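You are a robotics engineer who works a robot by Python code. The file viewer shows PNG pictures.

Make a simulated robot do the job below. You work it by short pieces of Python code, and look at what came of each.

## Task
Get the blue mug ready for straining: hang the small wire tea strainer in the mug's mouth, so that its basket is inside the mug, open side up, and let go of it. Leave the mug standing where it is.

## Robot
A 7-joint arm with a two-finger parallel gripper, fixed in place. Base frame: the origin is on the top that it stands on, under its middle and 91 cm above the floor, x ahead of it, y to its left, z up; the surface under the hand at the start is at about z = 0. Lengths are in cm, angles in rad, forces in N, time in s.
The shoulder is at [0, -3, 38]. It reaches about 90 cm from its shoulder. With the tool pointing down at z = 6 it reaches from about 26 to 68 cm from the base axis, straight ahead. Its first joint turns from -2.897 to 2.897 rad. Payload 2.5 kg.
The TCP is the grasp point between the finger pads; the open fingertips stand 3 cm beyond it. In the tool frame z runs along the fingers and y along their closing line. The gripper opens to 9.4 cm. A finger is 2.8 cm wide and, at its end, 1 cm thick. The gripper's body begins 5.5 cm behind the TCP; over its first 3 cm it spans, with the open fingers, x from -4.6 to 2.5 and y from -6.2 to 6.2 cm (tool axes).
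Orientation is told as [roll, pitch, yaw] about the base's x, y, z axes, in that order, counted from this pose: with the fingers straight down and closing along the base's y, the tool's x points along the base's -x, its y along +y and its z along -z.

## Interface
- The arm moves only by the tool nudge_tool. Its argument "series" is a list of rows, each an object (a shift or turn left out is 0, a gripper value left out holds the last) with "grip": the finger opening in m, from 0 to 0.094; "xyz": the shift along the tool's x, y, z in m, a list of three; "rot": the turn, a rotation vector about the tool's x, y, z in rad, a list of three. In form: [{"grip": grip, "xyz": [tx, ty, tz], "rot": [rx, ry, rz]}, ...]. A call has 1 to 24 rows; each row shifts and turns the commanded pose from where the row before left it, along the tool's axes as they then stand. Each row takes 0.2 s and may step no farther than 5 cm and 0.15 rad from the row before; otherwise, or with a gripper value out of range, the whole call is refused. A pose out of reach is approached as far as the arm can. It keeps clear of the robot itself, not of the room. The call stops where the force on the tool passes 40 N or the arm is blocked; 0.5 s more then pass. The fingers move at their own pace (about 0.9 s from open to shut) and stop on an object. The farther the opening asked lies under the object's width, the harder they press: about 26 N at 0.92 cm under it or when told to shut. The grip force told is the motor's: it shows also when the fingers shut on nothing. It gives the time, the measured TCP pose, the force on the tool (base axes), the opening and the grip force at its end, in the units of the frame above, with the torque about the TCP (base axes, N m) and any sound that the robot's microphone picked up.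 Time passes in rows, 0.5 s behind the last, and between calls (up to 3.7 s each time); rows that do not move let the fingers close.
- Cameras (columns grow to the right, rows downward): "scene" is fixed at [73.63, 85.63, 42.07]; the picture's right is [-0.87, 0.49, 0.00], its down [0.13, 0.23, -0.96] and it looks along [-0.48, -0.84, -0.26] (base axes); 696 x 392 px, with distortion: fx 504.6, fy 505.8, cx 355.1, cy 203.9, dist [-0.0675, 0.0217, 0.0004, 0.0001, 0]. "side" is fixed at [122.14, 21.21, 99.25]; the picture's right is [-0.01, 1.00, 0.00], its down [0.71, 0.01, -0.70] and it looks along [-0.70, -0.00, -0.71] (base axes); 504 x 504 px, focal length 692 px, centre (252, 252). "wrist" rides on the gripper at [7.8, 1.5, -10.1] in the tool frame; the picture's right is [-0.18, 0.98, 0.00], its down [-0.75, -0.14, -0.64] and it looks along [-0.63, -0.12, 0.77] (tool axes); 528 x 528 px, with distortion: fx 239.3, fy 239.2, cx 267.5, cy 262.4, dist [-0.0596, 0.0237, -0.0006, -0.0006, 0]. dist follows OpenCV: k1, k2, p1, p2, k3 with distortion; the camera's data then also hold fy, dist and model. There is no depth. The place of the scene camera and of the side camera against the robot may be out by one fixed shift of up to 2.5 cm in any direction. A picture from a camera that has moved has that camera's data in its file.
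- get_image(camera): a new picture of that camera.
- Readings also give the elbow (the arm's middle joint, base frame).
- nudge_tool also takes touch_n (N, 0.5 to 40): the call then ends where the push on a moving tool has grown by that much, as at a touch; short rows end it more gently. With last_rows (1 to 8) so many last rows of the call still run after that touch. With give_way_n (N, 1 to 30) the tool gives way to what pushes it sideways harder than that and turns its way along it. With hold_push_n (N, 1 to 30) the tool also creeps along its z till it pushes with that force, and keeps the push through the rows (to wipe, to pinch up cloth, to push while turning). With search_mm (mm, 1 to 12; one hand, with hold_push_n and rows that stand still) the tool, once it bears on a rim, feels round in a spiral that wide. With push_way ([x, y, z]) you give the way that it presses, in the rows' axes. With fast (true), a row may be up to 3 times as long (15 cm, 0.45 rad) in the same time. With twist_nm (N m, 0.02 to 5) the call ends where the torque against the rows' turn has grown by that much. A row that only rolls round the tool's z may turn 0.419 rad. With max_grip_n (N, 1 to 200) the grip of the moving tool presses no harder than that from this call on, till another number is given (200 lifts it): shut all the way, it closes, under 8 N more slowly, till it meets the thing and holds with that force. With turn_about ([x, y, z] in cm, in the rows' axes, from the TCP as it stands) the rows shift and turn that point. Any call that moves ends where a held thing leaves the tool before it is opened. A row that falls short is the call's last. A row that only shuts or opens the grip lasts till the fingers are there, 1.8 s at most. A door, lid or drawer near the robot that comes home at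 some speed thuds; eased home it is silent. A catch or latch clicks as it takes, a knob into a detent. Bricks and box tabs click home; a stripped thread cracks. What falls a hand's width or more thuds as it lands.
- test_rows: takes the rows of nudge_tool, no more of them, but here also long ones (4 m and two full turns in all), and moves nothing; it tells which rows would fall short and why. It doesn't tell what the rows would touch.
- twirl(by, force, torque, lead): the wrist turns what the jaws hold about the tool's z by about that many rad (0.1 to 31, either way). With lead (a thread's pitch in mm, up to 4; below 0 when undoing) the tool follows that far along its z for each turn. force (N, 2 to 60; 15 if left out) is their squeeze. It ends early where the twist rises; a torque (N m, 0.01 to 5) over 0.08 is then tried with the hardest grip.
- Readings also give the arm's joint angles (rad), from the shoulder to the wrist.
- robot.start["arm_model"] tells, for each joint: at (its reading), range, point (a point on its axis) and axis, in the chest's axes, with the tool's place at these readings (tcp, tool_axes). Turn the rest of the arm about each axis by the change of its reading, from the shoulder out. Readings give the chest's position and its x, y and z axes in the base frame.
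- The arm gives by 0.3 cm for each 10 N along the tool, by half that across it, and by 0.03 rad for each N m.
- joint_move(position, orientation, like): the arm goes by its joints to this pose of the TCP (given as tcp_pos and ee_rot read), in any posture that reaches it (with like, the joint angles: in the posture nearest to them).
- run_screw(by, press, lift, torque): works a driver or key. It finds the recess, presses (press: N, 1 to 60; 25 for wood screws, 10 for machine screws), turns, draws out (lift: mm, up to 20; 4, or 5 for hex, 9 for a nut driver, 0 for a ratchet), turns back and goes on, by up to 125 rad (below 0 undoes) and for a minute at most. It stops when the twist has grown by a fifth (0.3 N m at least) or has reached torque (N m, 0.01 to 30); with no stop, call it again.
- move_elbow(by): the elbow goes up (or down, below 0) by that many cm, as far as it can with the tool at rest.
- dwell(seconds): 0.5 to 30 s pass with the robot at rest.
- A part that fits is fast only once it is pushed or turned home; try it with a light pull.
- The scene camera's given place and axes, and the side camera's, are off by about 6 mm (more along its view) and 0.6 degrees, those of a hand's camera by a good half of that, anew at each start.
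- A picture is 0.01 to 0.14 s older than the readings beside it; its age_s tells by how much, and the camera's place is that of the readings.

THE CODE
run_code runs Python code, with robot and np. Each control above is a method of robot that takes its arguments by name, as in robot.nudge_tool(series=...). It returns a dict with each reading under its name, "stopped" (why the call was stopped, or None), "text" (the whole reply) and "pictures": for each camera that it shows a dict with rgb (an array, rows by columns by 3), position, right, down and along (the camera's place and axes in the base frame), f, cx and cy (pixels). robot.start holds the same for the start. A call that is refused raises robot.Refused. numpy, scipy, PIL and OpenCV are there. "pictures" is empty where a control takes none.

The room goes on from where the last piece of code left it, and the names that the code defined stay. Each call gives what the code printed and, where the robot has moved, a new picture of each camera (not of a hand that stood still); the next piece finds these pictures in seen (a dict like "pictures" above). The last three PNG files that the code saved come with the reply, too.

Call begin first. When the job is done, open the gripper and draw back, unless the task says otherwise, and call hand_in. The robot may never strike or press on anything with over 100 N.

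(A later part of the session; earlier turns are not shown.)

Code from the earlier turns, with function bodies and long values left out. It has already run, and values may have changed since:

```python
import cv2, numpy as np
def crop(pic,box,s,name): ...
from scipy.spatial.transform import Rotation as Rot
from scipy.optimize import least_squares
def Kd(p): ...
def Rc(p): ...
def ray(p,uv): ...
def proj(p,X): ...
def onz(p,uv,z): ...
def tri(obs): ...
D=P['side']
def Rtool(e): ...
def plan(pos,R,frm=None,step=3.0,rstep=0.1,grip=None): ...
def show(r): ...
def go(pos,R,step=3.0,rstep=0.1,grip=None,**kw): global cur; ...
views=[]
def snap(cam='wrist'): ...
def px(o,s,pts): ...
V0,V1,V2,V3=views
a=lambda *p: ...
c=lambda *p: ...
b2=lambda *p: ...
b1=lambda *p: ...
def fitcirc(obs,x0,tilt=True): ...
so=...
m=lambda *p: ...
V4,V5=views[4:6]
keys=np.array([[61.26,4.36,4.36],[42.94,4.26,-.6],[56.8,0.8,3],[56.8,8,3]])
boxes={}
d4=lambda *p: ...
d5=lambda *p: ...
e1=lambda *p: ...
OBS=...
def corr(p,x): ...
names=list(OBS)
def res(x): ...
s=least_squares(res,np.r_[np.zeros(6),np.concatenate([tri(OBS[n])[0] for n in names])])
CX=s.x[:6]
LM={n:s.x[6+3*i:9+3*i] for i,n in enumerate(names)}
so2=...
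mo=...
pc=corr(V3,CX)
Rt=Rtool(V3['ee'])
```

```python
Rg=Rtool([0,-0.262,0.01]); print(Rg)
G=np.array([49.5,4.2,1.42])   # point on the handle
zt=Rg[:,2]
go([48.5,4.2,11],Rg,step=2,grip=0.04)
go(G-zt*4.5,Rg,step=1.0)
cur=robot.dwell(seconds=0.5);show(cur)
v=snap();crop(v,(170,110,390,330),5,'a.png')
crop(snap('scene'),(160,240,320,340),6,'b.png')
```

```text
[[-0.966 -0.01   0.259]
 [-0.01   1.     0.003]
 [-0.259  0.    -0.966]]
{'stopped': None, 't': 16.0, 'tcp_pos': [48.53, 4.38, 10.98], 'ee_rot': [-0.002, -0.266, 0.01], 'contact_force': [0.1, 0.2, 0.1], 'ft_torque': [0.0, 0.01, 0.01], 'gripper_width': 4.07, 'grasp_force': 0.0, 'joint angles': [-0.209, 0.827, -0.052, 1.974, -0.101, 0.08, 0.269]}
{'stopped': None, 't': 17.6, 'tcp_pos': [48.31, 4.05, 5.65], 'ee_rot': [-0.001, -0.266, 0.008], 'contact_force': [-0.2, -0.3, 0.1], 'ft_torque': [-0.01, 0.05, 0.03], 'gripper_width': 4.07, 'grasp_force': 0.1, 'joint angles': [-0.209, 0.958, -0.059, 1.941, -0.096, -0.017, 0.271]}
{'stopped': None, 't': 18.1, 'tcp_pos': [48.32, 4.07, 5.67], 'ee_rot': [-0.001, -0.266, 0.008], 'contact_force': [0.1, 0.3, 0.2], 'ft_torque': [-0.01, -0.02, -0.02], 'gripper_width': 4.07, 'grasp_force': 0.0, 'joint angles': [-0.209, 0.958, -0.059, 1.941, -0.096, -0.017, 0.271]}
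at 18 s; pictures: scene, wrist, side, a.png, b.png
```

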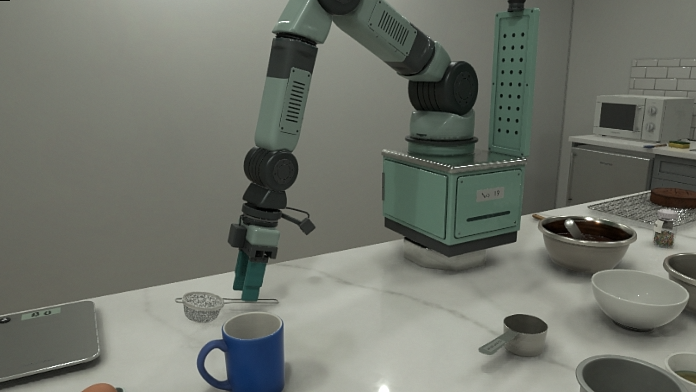

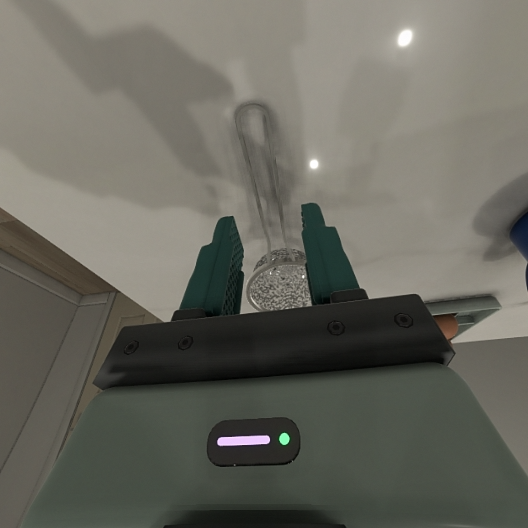

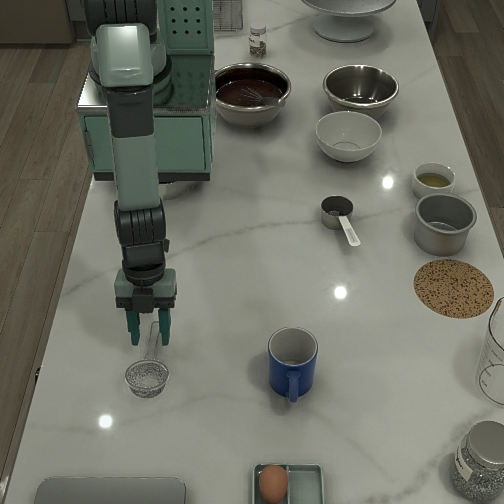

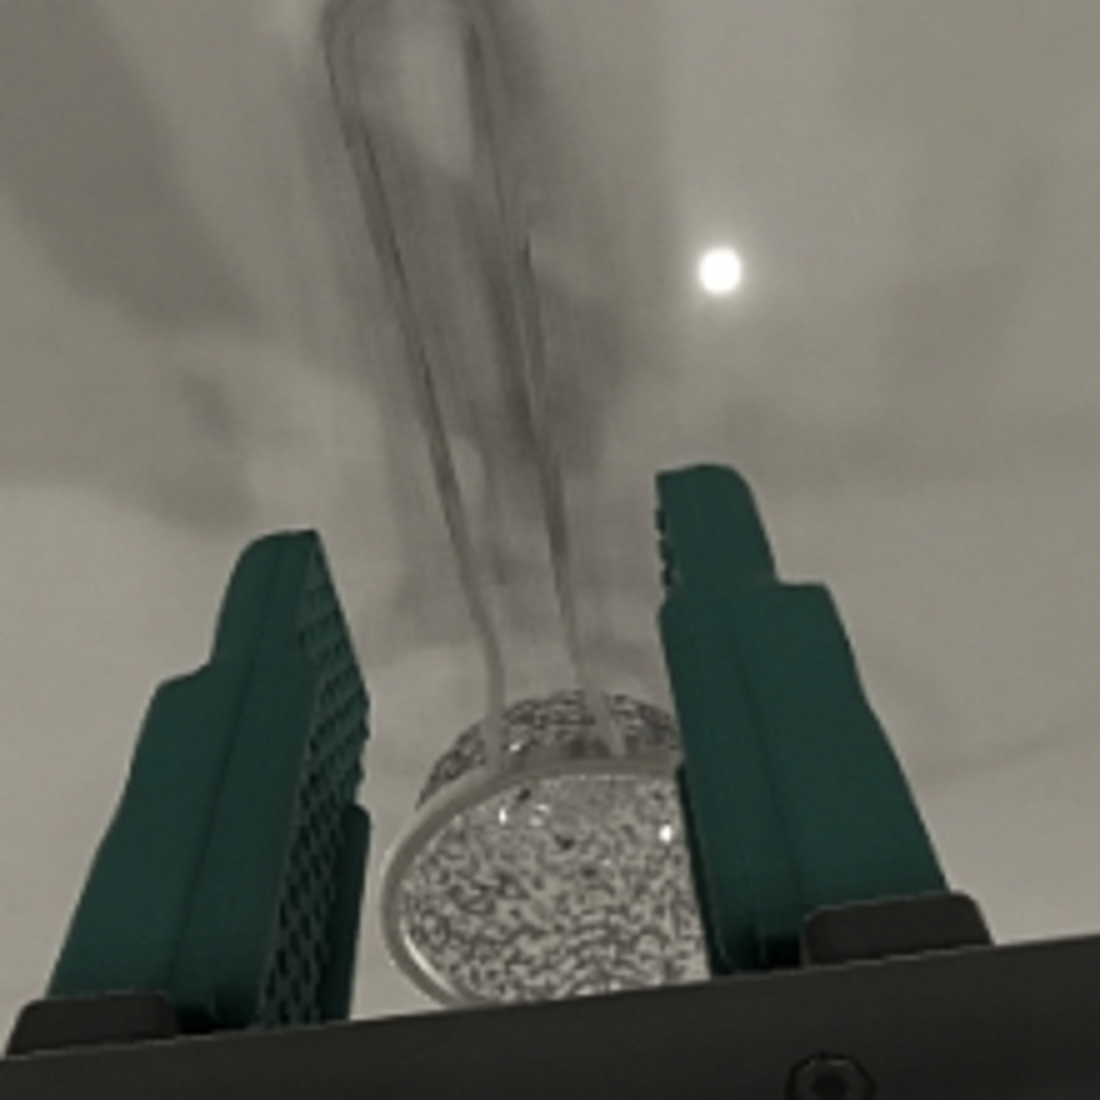

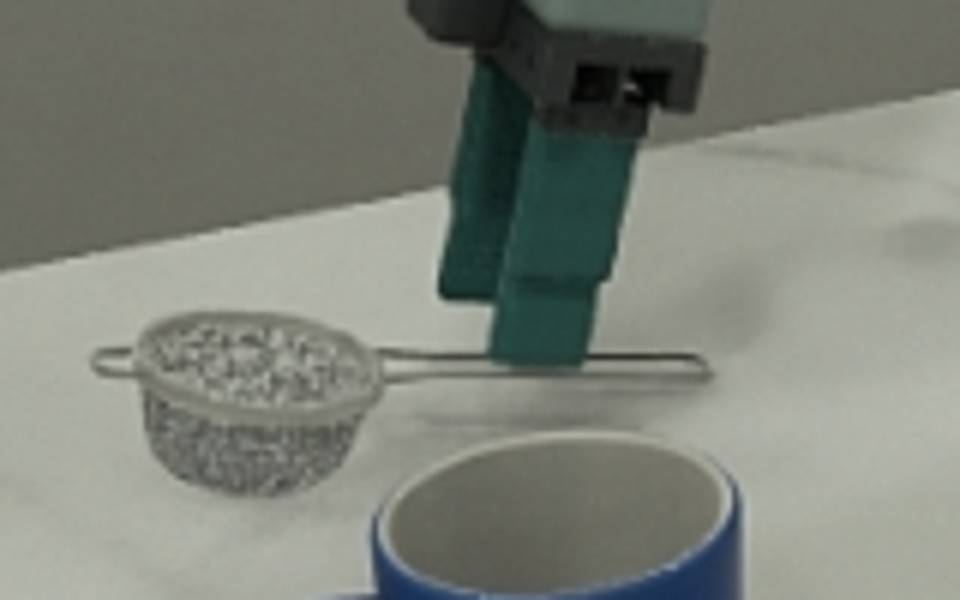

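```python
Rn=Rtool(cur['ee_rot'])
go(G-zt*1.3+np.array([0,0.03,0]),Rg,step=0.15,touch_n=2.5)
print(cur['text'])
Rn=Rtool(cur['ee_rot']);print('low corner',np.array(cur['tcp_pos'])+Rn@np.array([1.4,0,3]))
v=snap();crop(v,(170,110,390,330),5,'a.png')
crop(snap('scene'),(160,240,320,340),6,'b.png')
```

```text
{'stopped': "stopped in row 19: the force on the tool changed by as much as was asked; the commanded pose now lies on the row's line, as far along as the tool got", 't': 22.4, 'tcp_pos': [49.04, 4.21, 3.23], 'ee_rot': [0.003, -0.258, 0.005], 'contact_force': [0.1, -0.5, 0.7], 'ft_torque': [-0.01, 0.02, -0.03], 'gripper_width': 4.07, 'grasp_force': 0.1, 'joint angles': [-0.202, 1.026, -0.052, 1.88, -0.094, -0.017, 0.269]}
t: 22.4
tcp_pos: [49.04, 4.21, 3.23]
ee_rot: [0.003, -0.258, 0.005]
contact_force: [0.1, -0.5, 0.7]
ft_torque: [-0.01, 0.02, -0.03]
gripper_width: 4.07
grasp_force: 0.1
joint angles: [-0.202, 1.026, -0.052, 1.88, -0.094, -0.017, 0.269]
elbow: [32.61, 3.46, 53.8]
joints allow a turn about the tool's z of: [4.538, -4.887]
chest position: [0.05, 0.06, 38.05]
chest axes: [[1.0, 0.0, 0.0], [0.0, 1.0, 0.0], [0.0, 0.0, 1.0]]
stopped in row 19: the force on the tool changed by as much as was asked; the commanded pose now lies on the row's line, as far along as the tool got
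low corner [48.452  4.216 -0.028]
at 22 s; pictures: scene, wrist, side, a.png, b.png
```

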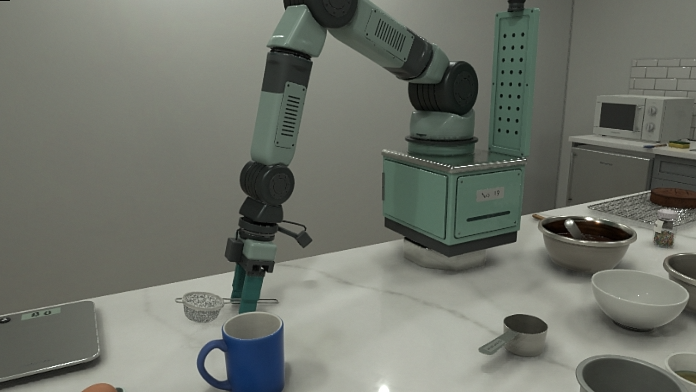

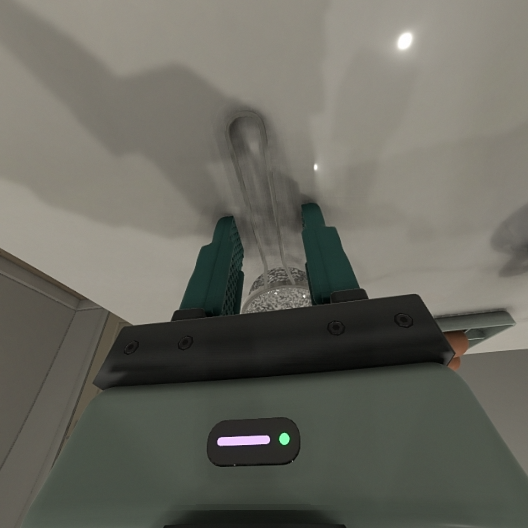

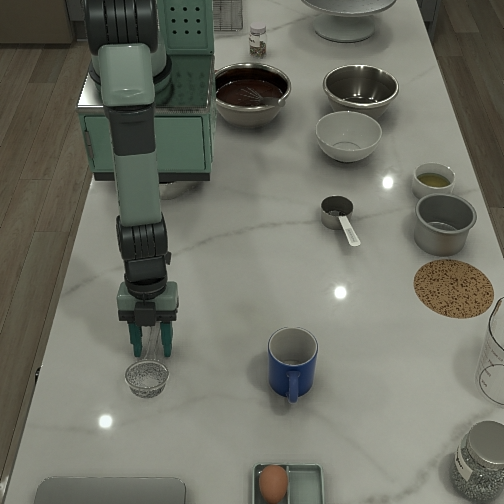

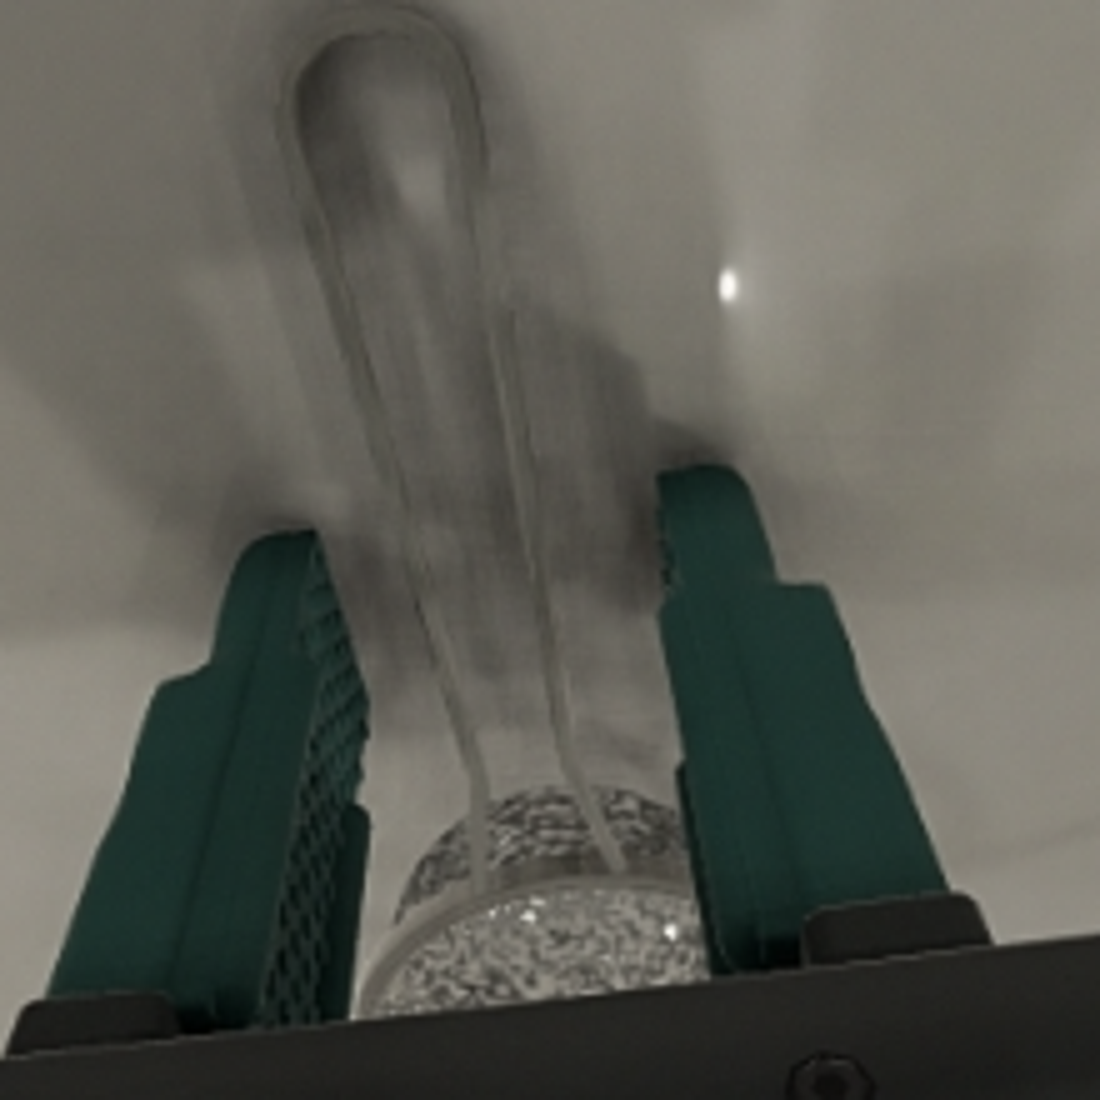

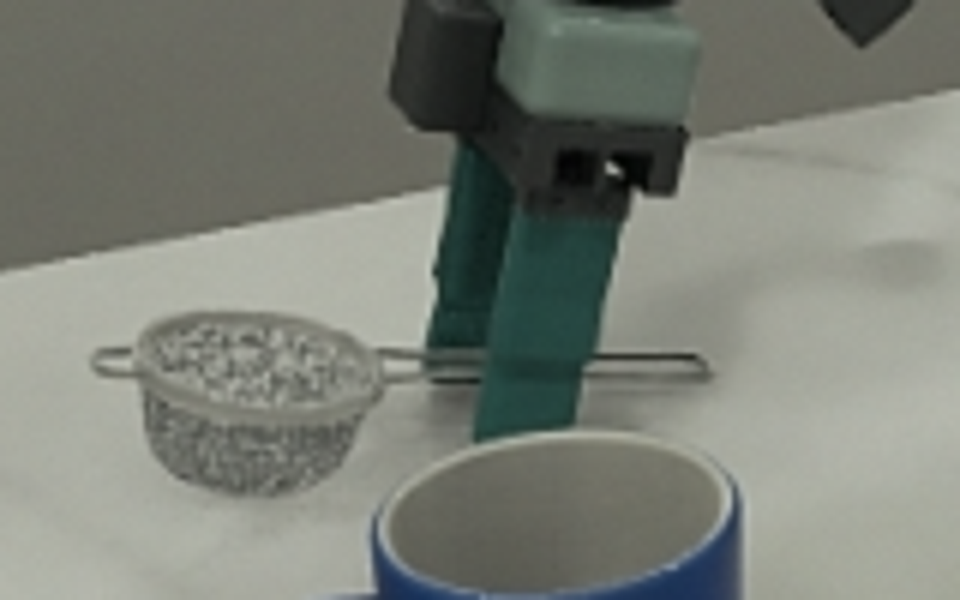

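```python
cur=robot.nudge_tool(series=[{'xyz':[0,0,-0.002]},{'xyz':[0,0,-0.002]},{},{}]);show(cur)
Vpre=snap()
cur=robot.nudge_tool(series=[{'grip':0.022},{},{}],max_grip_n=14);show(cur)
cur=robot.nudge_tool(series=[{'grip':0.0},{},{},{},{}],max_grip_n=14);show(cur)
Vg=snap();crop(Vg,(170,100,390,320),5,'a.png')
crop(snap('scene'),(160,240,320,340),6,'b.png')
```

```text
{'stopped': None, 't': 23.3, 'tcp_pos': [48.92, 4.27, 3.58], 'ee_rot': [0.004, -0.255, 0.006], 'contact_force': [0.4, 0.0, 1.0], 'ft_torque': [-0.01, 0.02, -0.01], 'gripper_width': 4.07, 'grasp_force': 0.0, 'joint angles': [-0.202, 1.018, -0.051, 1.888, -0.093, -0.017, 0.269]}
{'stopped': None, 't': 24.7, 'tcp_pos': [48.81, 4.13, 3.68], 'ee_rot': [0.002, -0.255, 0.006], 'contact_force': [-0.2, 0.7, 0.6], 'ft_torque': [-0.02, -0.01, 0.0], 'gripper_width': 2.24, 'grasp_force': 0.1, 'joint angles': [-0.202, 1.016, -0.051, 1.888, -0.093, -0.016, 0.269]}
{'stopped': None, 't': 26.5, 'tcp_pos': [48.81, 4.13, 3.68], 'ee_rot': [0.002, -0.255, 0.006], 'contact_force': [0.8, 0.3, -0.2], 'ft_torque': [0.01, 0.04, 0.0], 'gripper_width': 1.71, 'grasp_force': 11.8, 'joint angles': [-0.202, 1.016, -0.051, 1.888, -0.093, -0.016, 0.269]}
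at 27 s; pictures: scene, wrist, side, a.png, b.png
```

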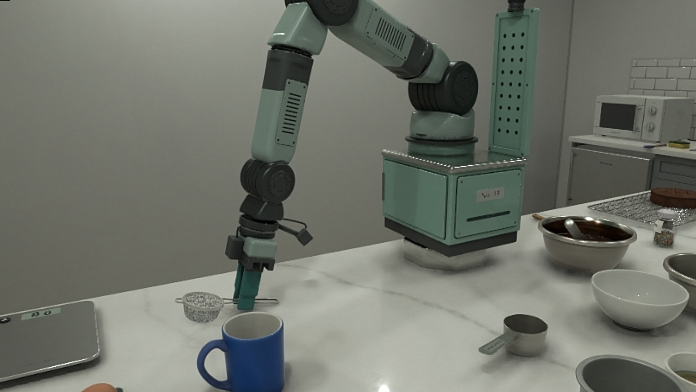

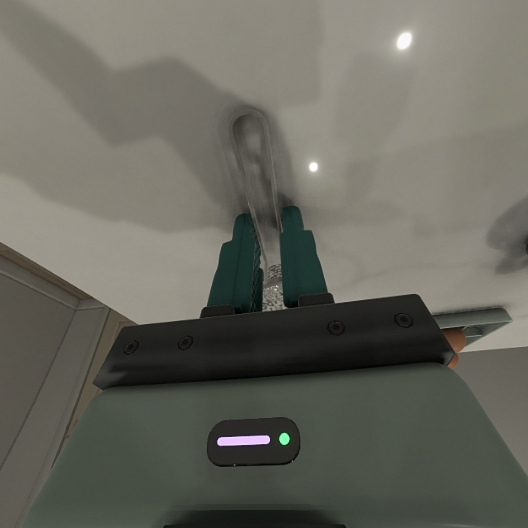

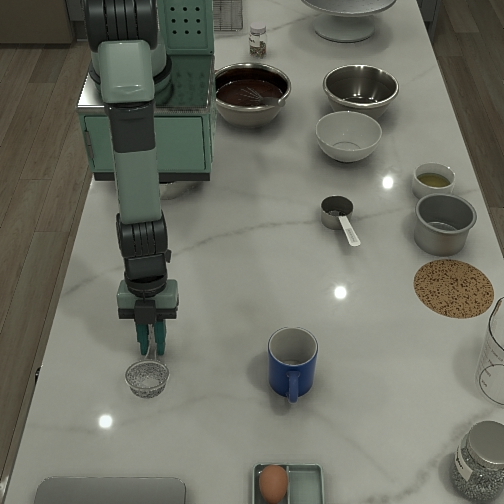

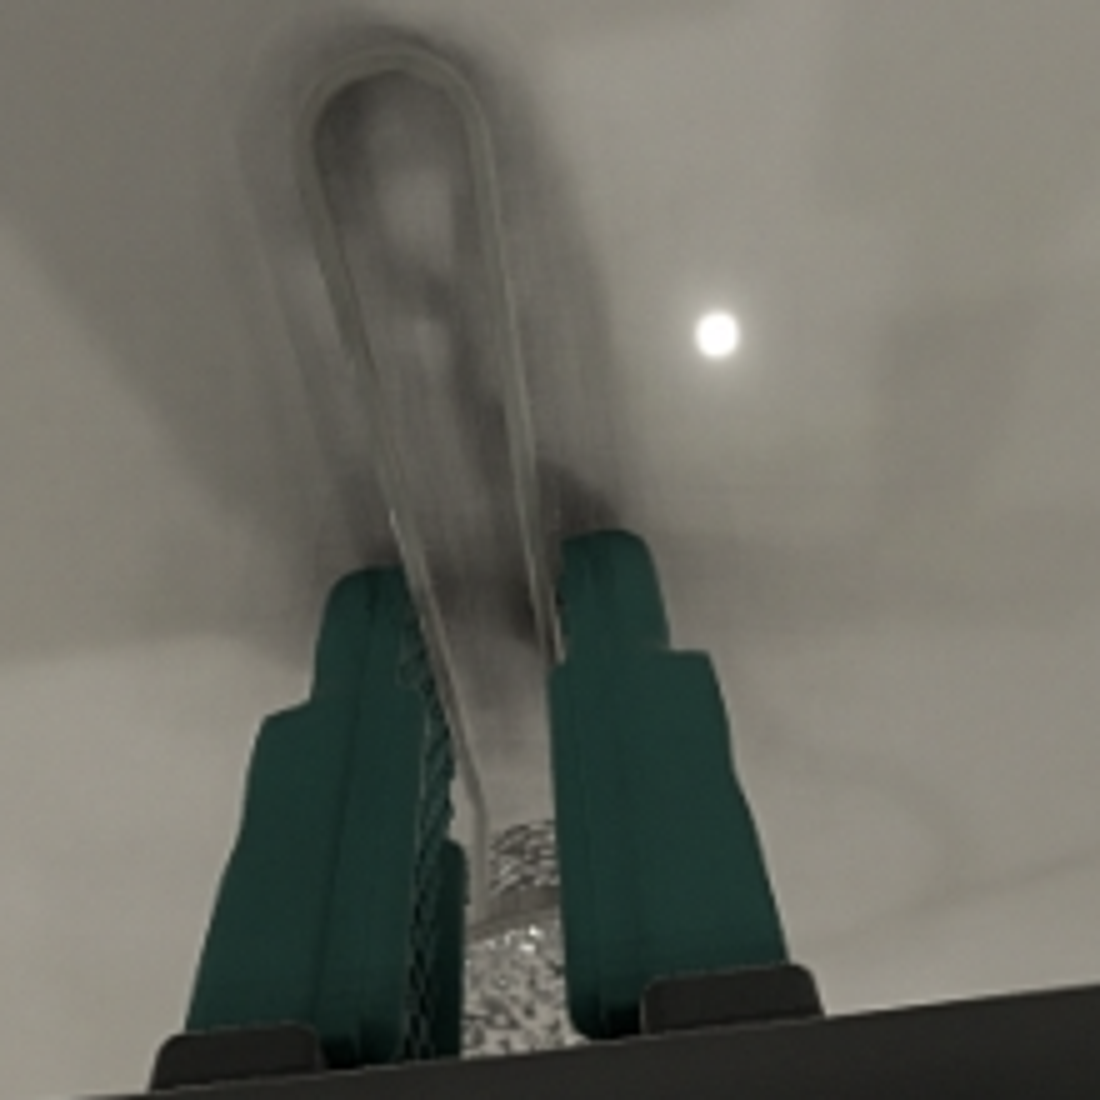

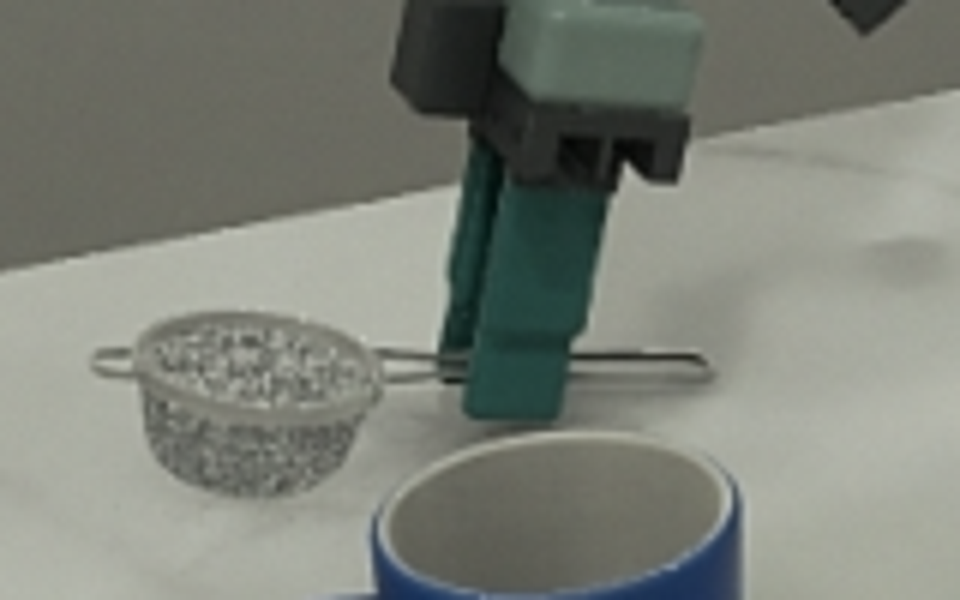

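```python
Tg=(np.array(cur['tcp_pos']),Rtool(cur['ee_rot']))
Sg=snap('scene');Dg=snap('side')
go(Tg[0]+[0,0,2.2],Tg[1],step=0.3)
cur=robot.dwell(seconds=1.0);show(cur)
v=snap();crop(v,(170,100,390,320),5,'a.png')
crop(snap('scene'),(160,240,320,340),6,'b.png')
```

```text
{'stopped': None, 't': 28.6, 'tcp_pos': [48.62, 4.36, 5.89], 'ee_rot': [0.002, -0.255, 0.006], 'contact_force': [-0.1, -0.1, 0.5], 'ft_torque': [-0.01, 0.03, -0.02], 'gripper_width': 1.71, 'grasp_force': 12.1, 'joint angles': [-0.206, 0.956, -0.051, 1.922, -0.093, 0.01, 0.267]}
{'stopped': None, 't': 29.6, 'tcp_pos': [48.65, 4.33, 5.86], 'ee_rot': [0.002, -0.255, 0.006], 'contact_force': [-1.1, 0.7, 0.2], 'ft_torque': [0.01, -0.01, 0.03], 'gripper_width': 1.71, 'grasp_force': 12.4, 'joint angles': [-0.204, 0.958, -0.051, 1.92, -0.093, 0.01, 0.267]}
at 30 s; pictures: scene, wrist, side, a.png, b.png
```

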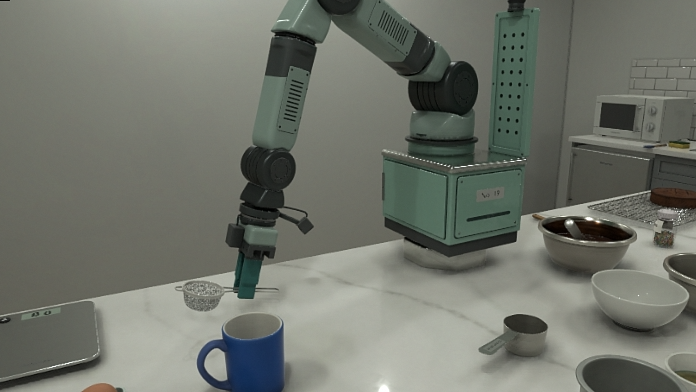

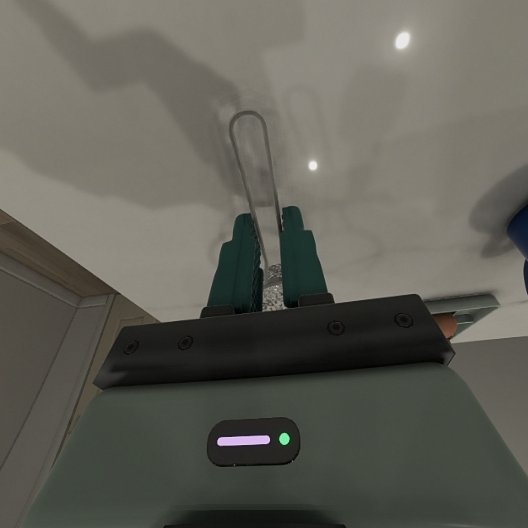

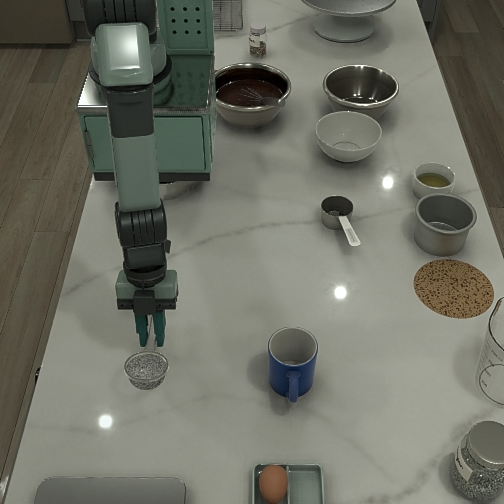

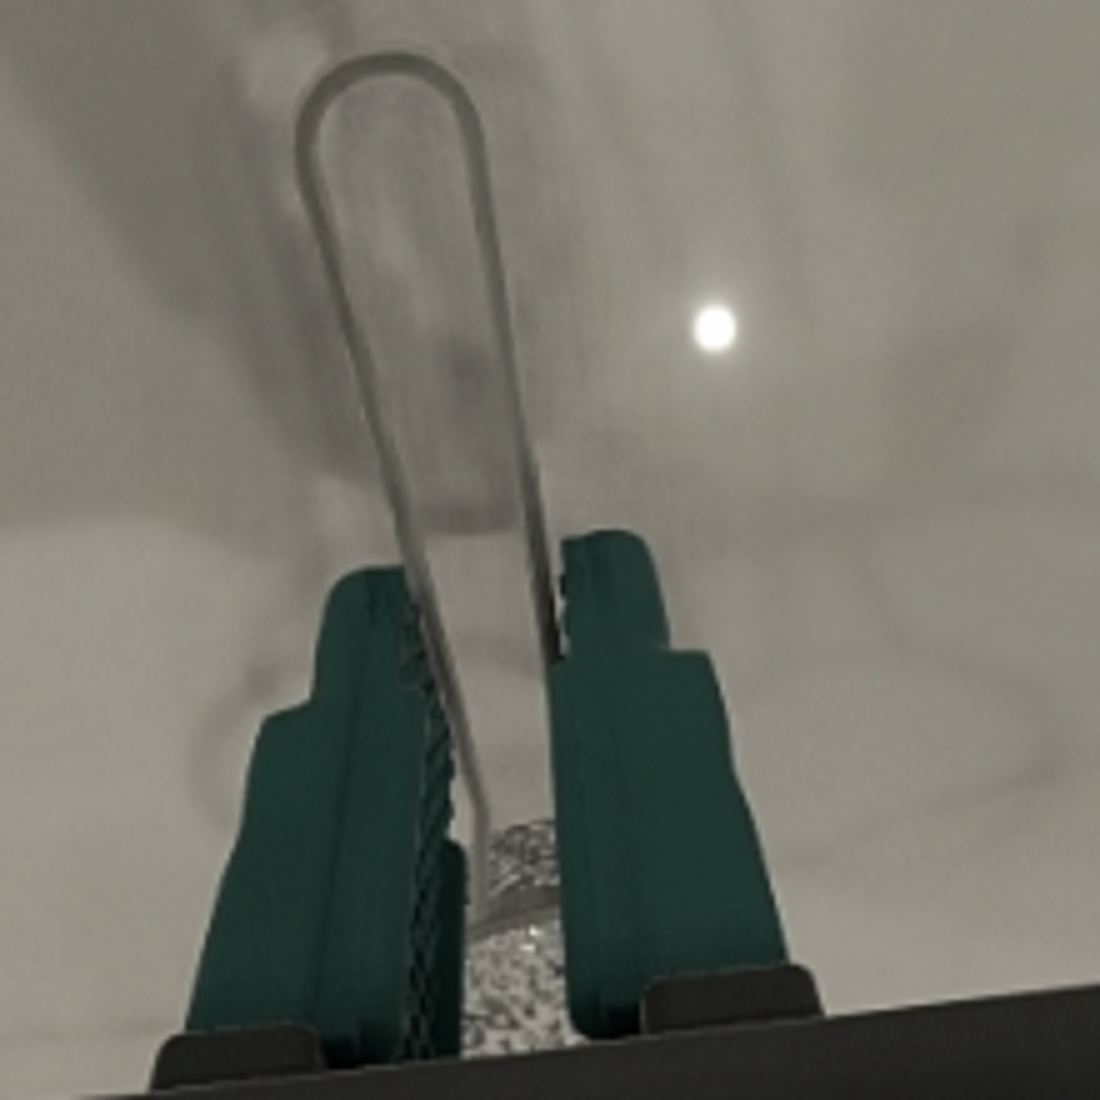

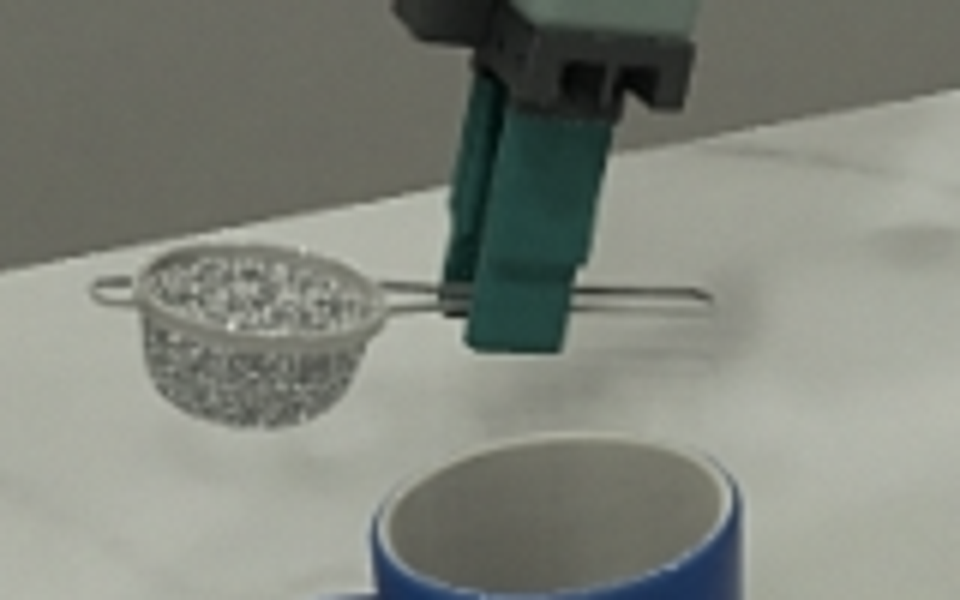

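```python
Cb=Tg[1].T@(np.array([56.6,4.27,3.7])-Tg[0]);print('basket in tool',Cb)
Rp=Rtool([0,0.005,0])
go([48,4.3,19],Rp,step=1.2,rstep=0.03)
M=np.array([55.1,28.15,9.6])
T=M-Rp@Cb;print(T)
go([T[0],T[1],19],Rp,step=1.5)
go([T[0],T[1],16.5],Rp,step=0.4)
cur=robot.dwell(seconds=0.5);show(cur)
Vh=snap();crop(Vh,(170,100,390,320),5,'a.png')
Sh=snap('scene');crop(Sh,(180,240,340,392),7,'b.png')
Dh=snap('side');crop(Dh,(240,280,345,410),8,'c.png')
```

```text
basket in tool [-7.544  0.089  1.946]
{'stopped': None, 't': 32.1, 'tcp_pos': [47.95, 4.16, 19.1], 'ee_rot': [0.001, -0.001, 0.007], 'contact_force': [0.1, 0.1, -0.2], 'ft_torque': [0.01, 0.01, -0.02], 'gripper_width': 1.71, 'grasp_force': 12.3, 'joint angles': [-0.103, 0.7, 0.059, 1.812, -0.061, 0.63, 0.19]}
[47.566 28.061 11.584]
{'stopped': 'stopped in row 9: the held thing left the tool; the commanded pose is now the measured one', 't': 34.3, 'tcp_pos': [47.97, 15.44, 18.69], 'ee_rot': [-0.001, 0.001, -0.002], 'contact_force': [-0.4, -0.8, -0.2], 'ft_torque': [0.05, 0.03, 0.0], 'gripper_width': 0.02, 'grasp_force': 20.7, 'joint angles': [-0.337, 0.759, 0.042, 1.695, -0.047, 0.689, 0.407]}
{'stopped': None, 't': 41.8, 'tcp_pos': [47.51, 27.93, 16.43], 'ee_rot': [-0.001, 0.001, -0.002], 'contact_force': [0.5, -0.6, 0.0], 'ft_torque': [0.01, -0.01, -0.02], 'gripper_width': 0.02, 'grasp_force': 20.4, 'joint angles': [-0.56, 0.916, 0.028, 1.443, -0.035, 0.785, 0.604]}
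{'stopped': None, 't': 42.3, 'tcp_pos': [47.51, 27.94, 16.42], 'ee_rot': [-0.001, 0.001, -0.002], 'contact_force': [-0.1, -1.3, 0.3], 'ft_torque': [-0.02, 0.0, 0.01], 'gripper_width': 0.02, 'grasp_force': 20.3, 'joint angles': [-0.56, 0.916, 0.03, 1.443, -0.035, 0.784, 0.604]}
at 42 s; pictures: scene, wrist, side, a.png, b.png, c.png
```

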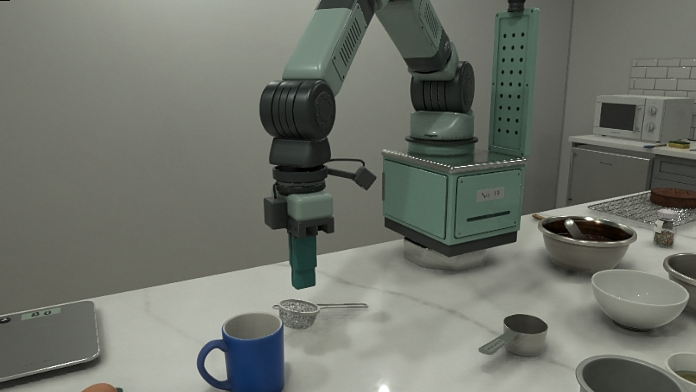

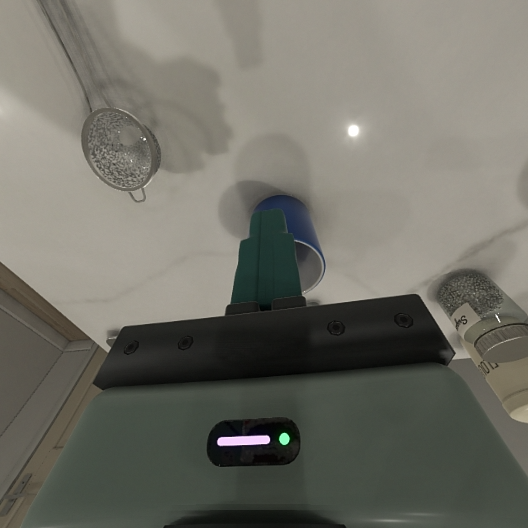

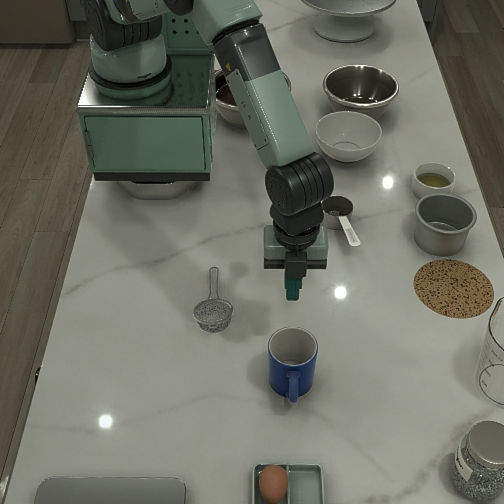

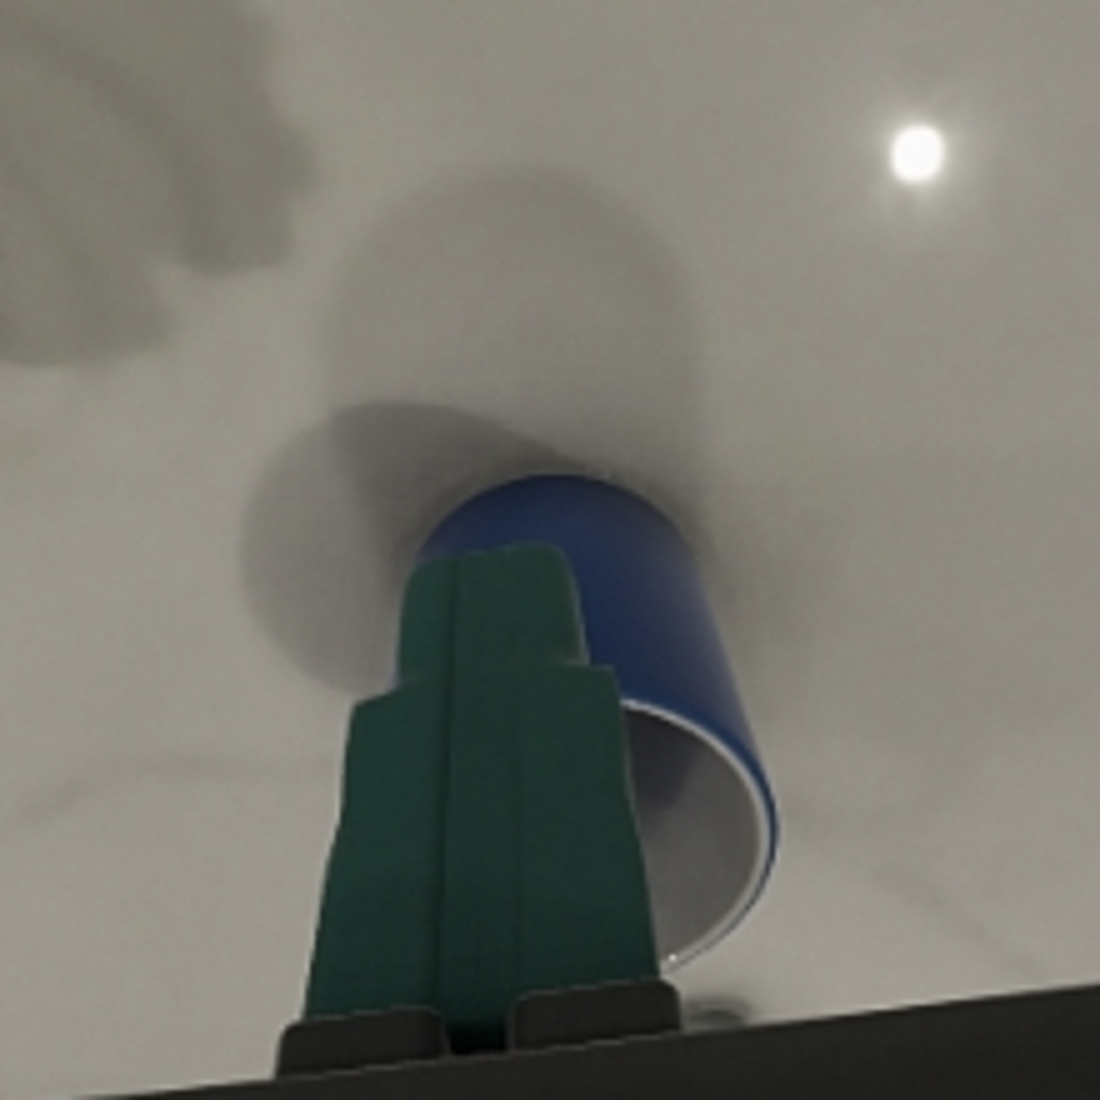

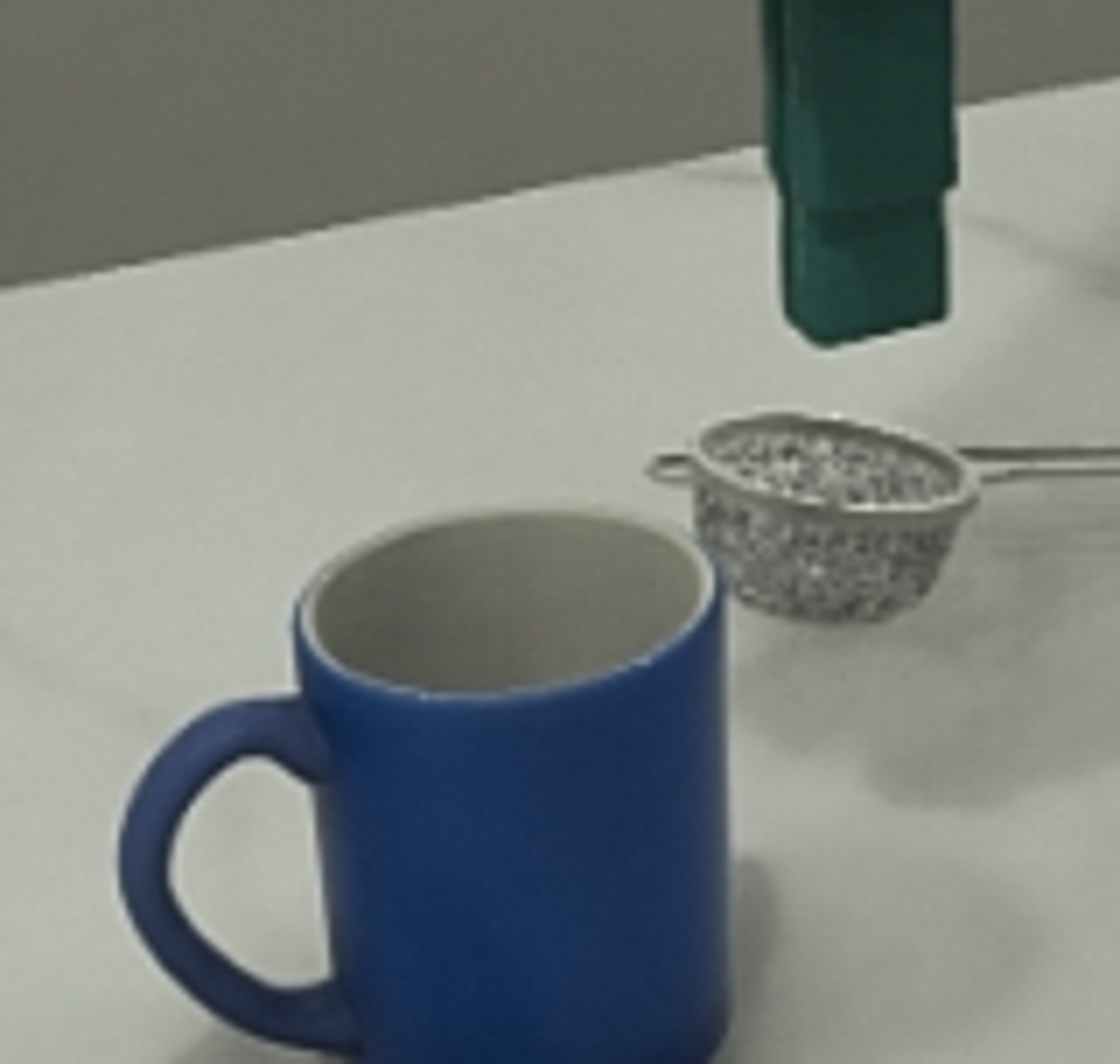

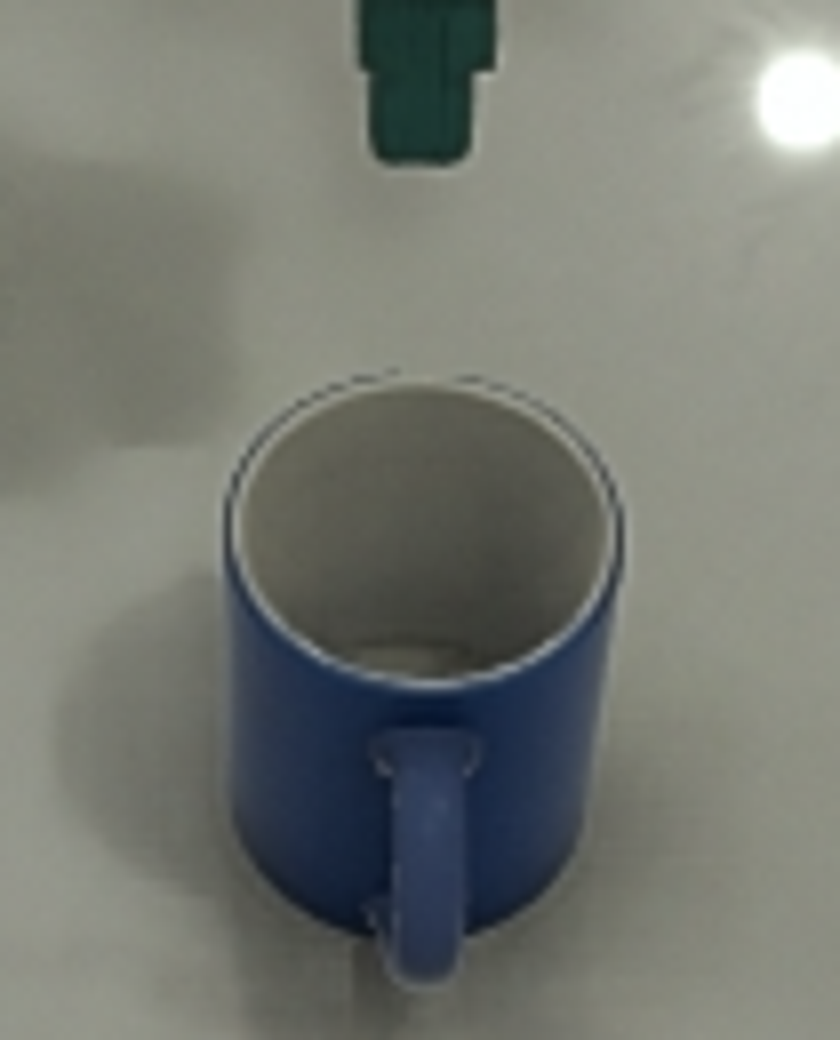

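```python
_go=go
def go(*a,**k):
    r=_go(*a,**k)
    if r['stopped'] and 'touch_n' not in k: raise RuntimeError(r['stopped'])
    return r
cur=robot.nudge_tool(series=[{'grip':0.094},{},{}],max_grip_n=200)
cur=robot.dwell(seconds=0.5)
Vm=snap()
print(onz(D,(213,312),3.6),onz(D,(214,268),0))
go([45,19,14],Rtool([0,0,0.8]),step=2);cur=robot.dwell(seconds=0.5);W0=snap()
go([43,11,12],Rtool([0,0,-0.8]),step=2);cur=robot.dwell(seconds=0.5);W1=snap()
go([41,14.5,9],Rtool([0,0,0]),step=2);cur=robot.dwell(seconds=0.5);W2=snap()
keys=np.array([[49.5,14.8,4.36],[31,14.3,0],[45,11,3.6],[45,18.5,3.6]])
for n,v in (('a',W0),('b',W1),('c',W2)):
    q=proj(v,keys); box=tuple(int(x) for x in np.r_[np.maximum(q.min(0)-25,0),q.max(0)+25]); boxes[n]=box; print(box)
    crop(v,box,5,n+'.png')
```

```text
[43.021 13.69   3.6  ] [28.851 13.082  0.   ]
{'stopped': None, 't': 46.6, 'tcp_pos': [44.97, 18.85, 14.13], 'ee_rot': [0.001, -0.003, 0.802], 'contact_force': [-0.2, 0.0, 0.3], 'ft_torque': [-0.01, 0.01, 0.01], 'gripper_width': 9.37, 'grasp_force': 0.0, 'joint angles': [-0.3, 0.838, 0.213, 1.744, -0.286, 0.588, -0.12]}
{'stopped': None, 't': 50.9, 'tcp_pos': [43.14, 11.05, 11.95], 'ee_rot': [0.005, 0.0, -0.798], 'contact_force': [0.4, -0.3, 0.0], 'ft_torque': [-0.01, -0.02, -0.01], 'gripper_width': 9.37, 'grasp_force': 0.2, 'joint angles': [-0.428, 0.808, -0.145, 1.927, 0.26, 0.421, 0.888]}
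{'stopped': None, 't': 53.2, 'tcp_pos': [40.89, 14.47, 9.27], 'ee_rot': [0.001, -0.002, -0.005], 'contact_force': [-0.1, -0.1, 0.3], 'ft_torque': [0.01, 0.01, 0.03], 'gripper_width': 9.37, 'grasp_force': 0.0, 'joint angles': [-0.391, 0.859, 0.014, 1.943, -0.03, 0.337, 0.433]}
(158, 0, 362, 222)
(118, 16, 381, 228)
(209, 4, 352, 318)
at 54 s; pictures: scene, wrist, side, a.png, b.png, c.png
```

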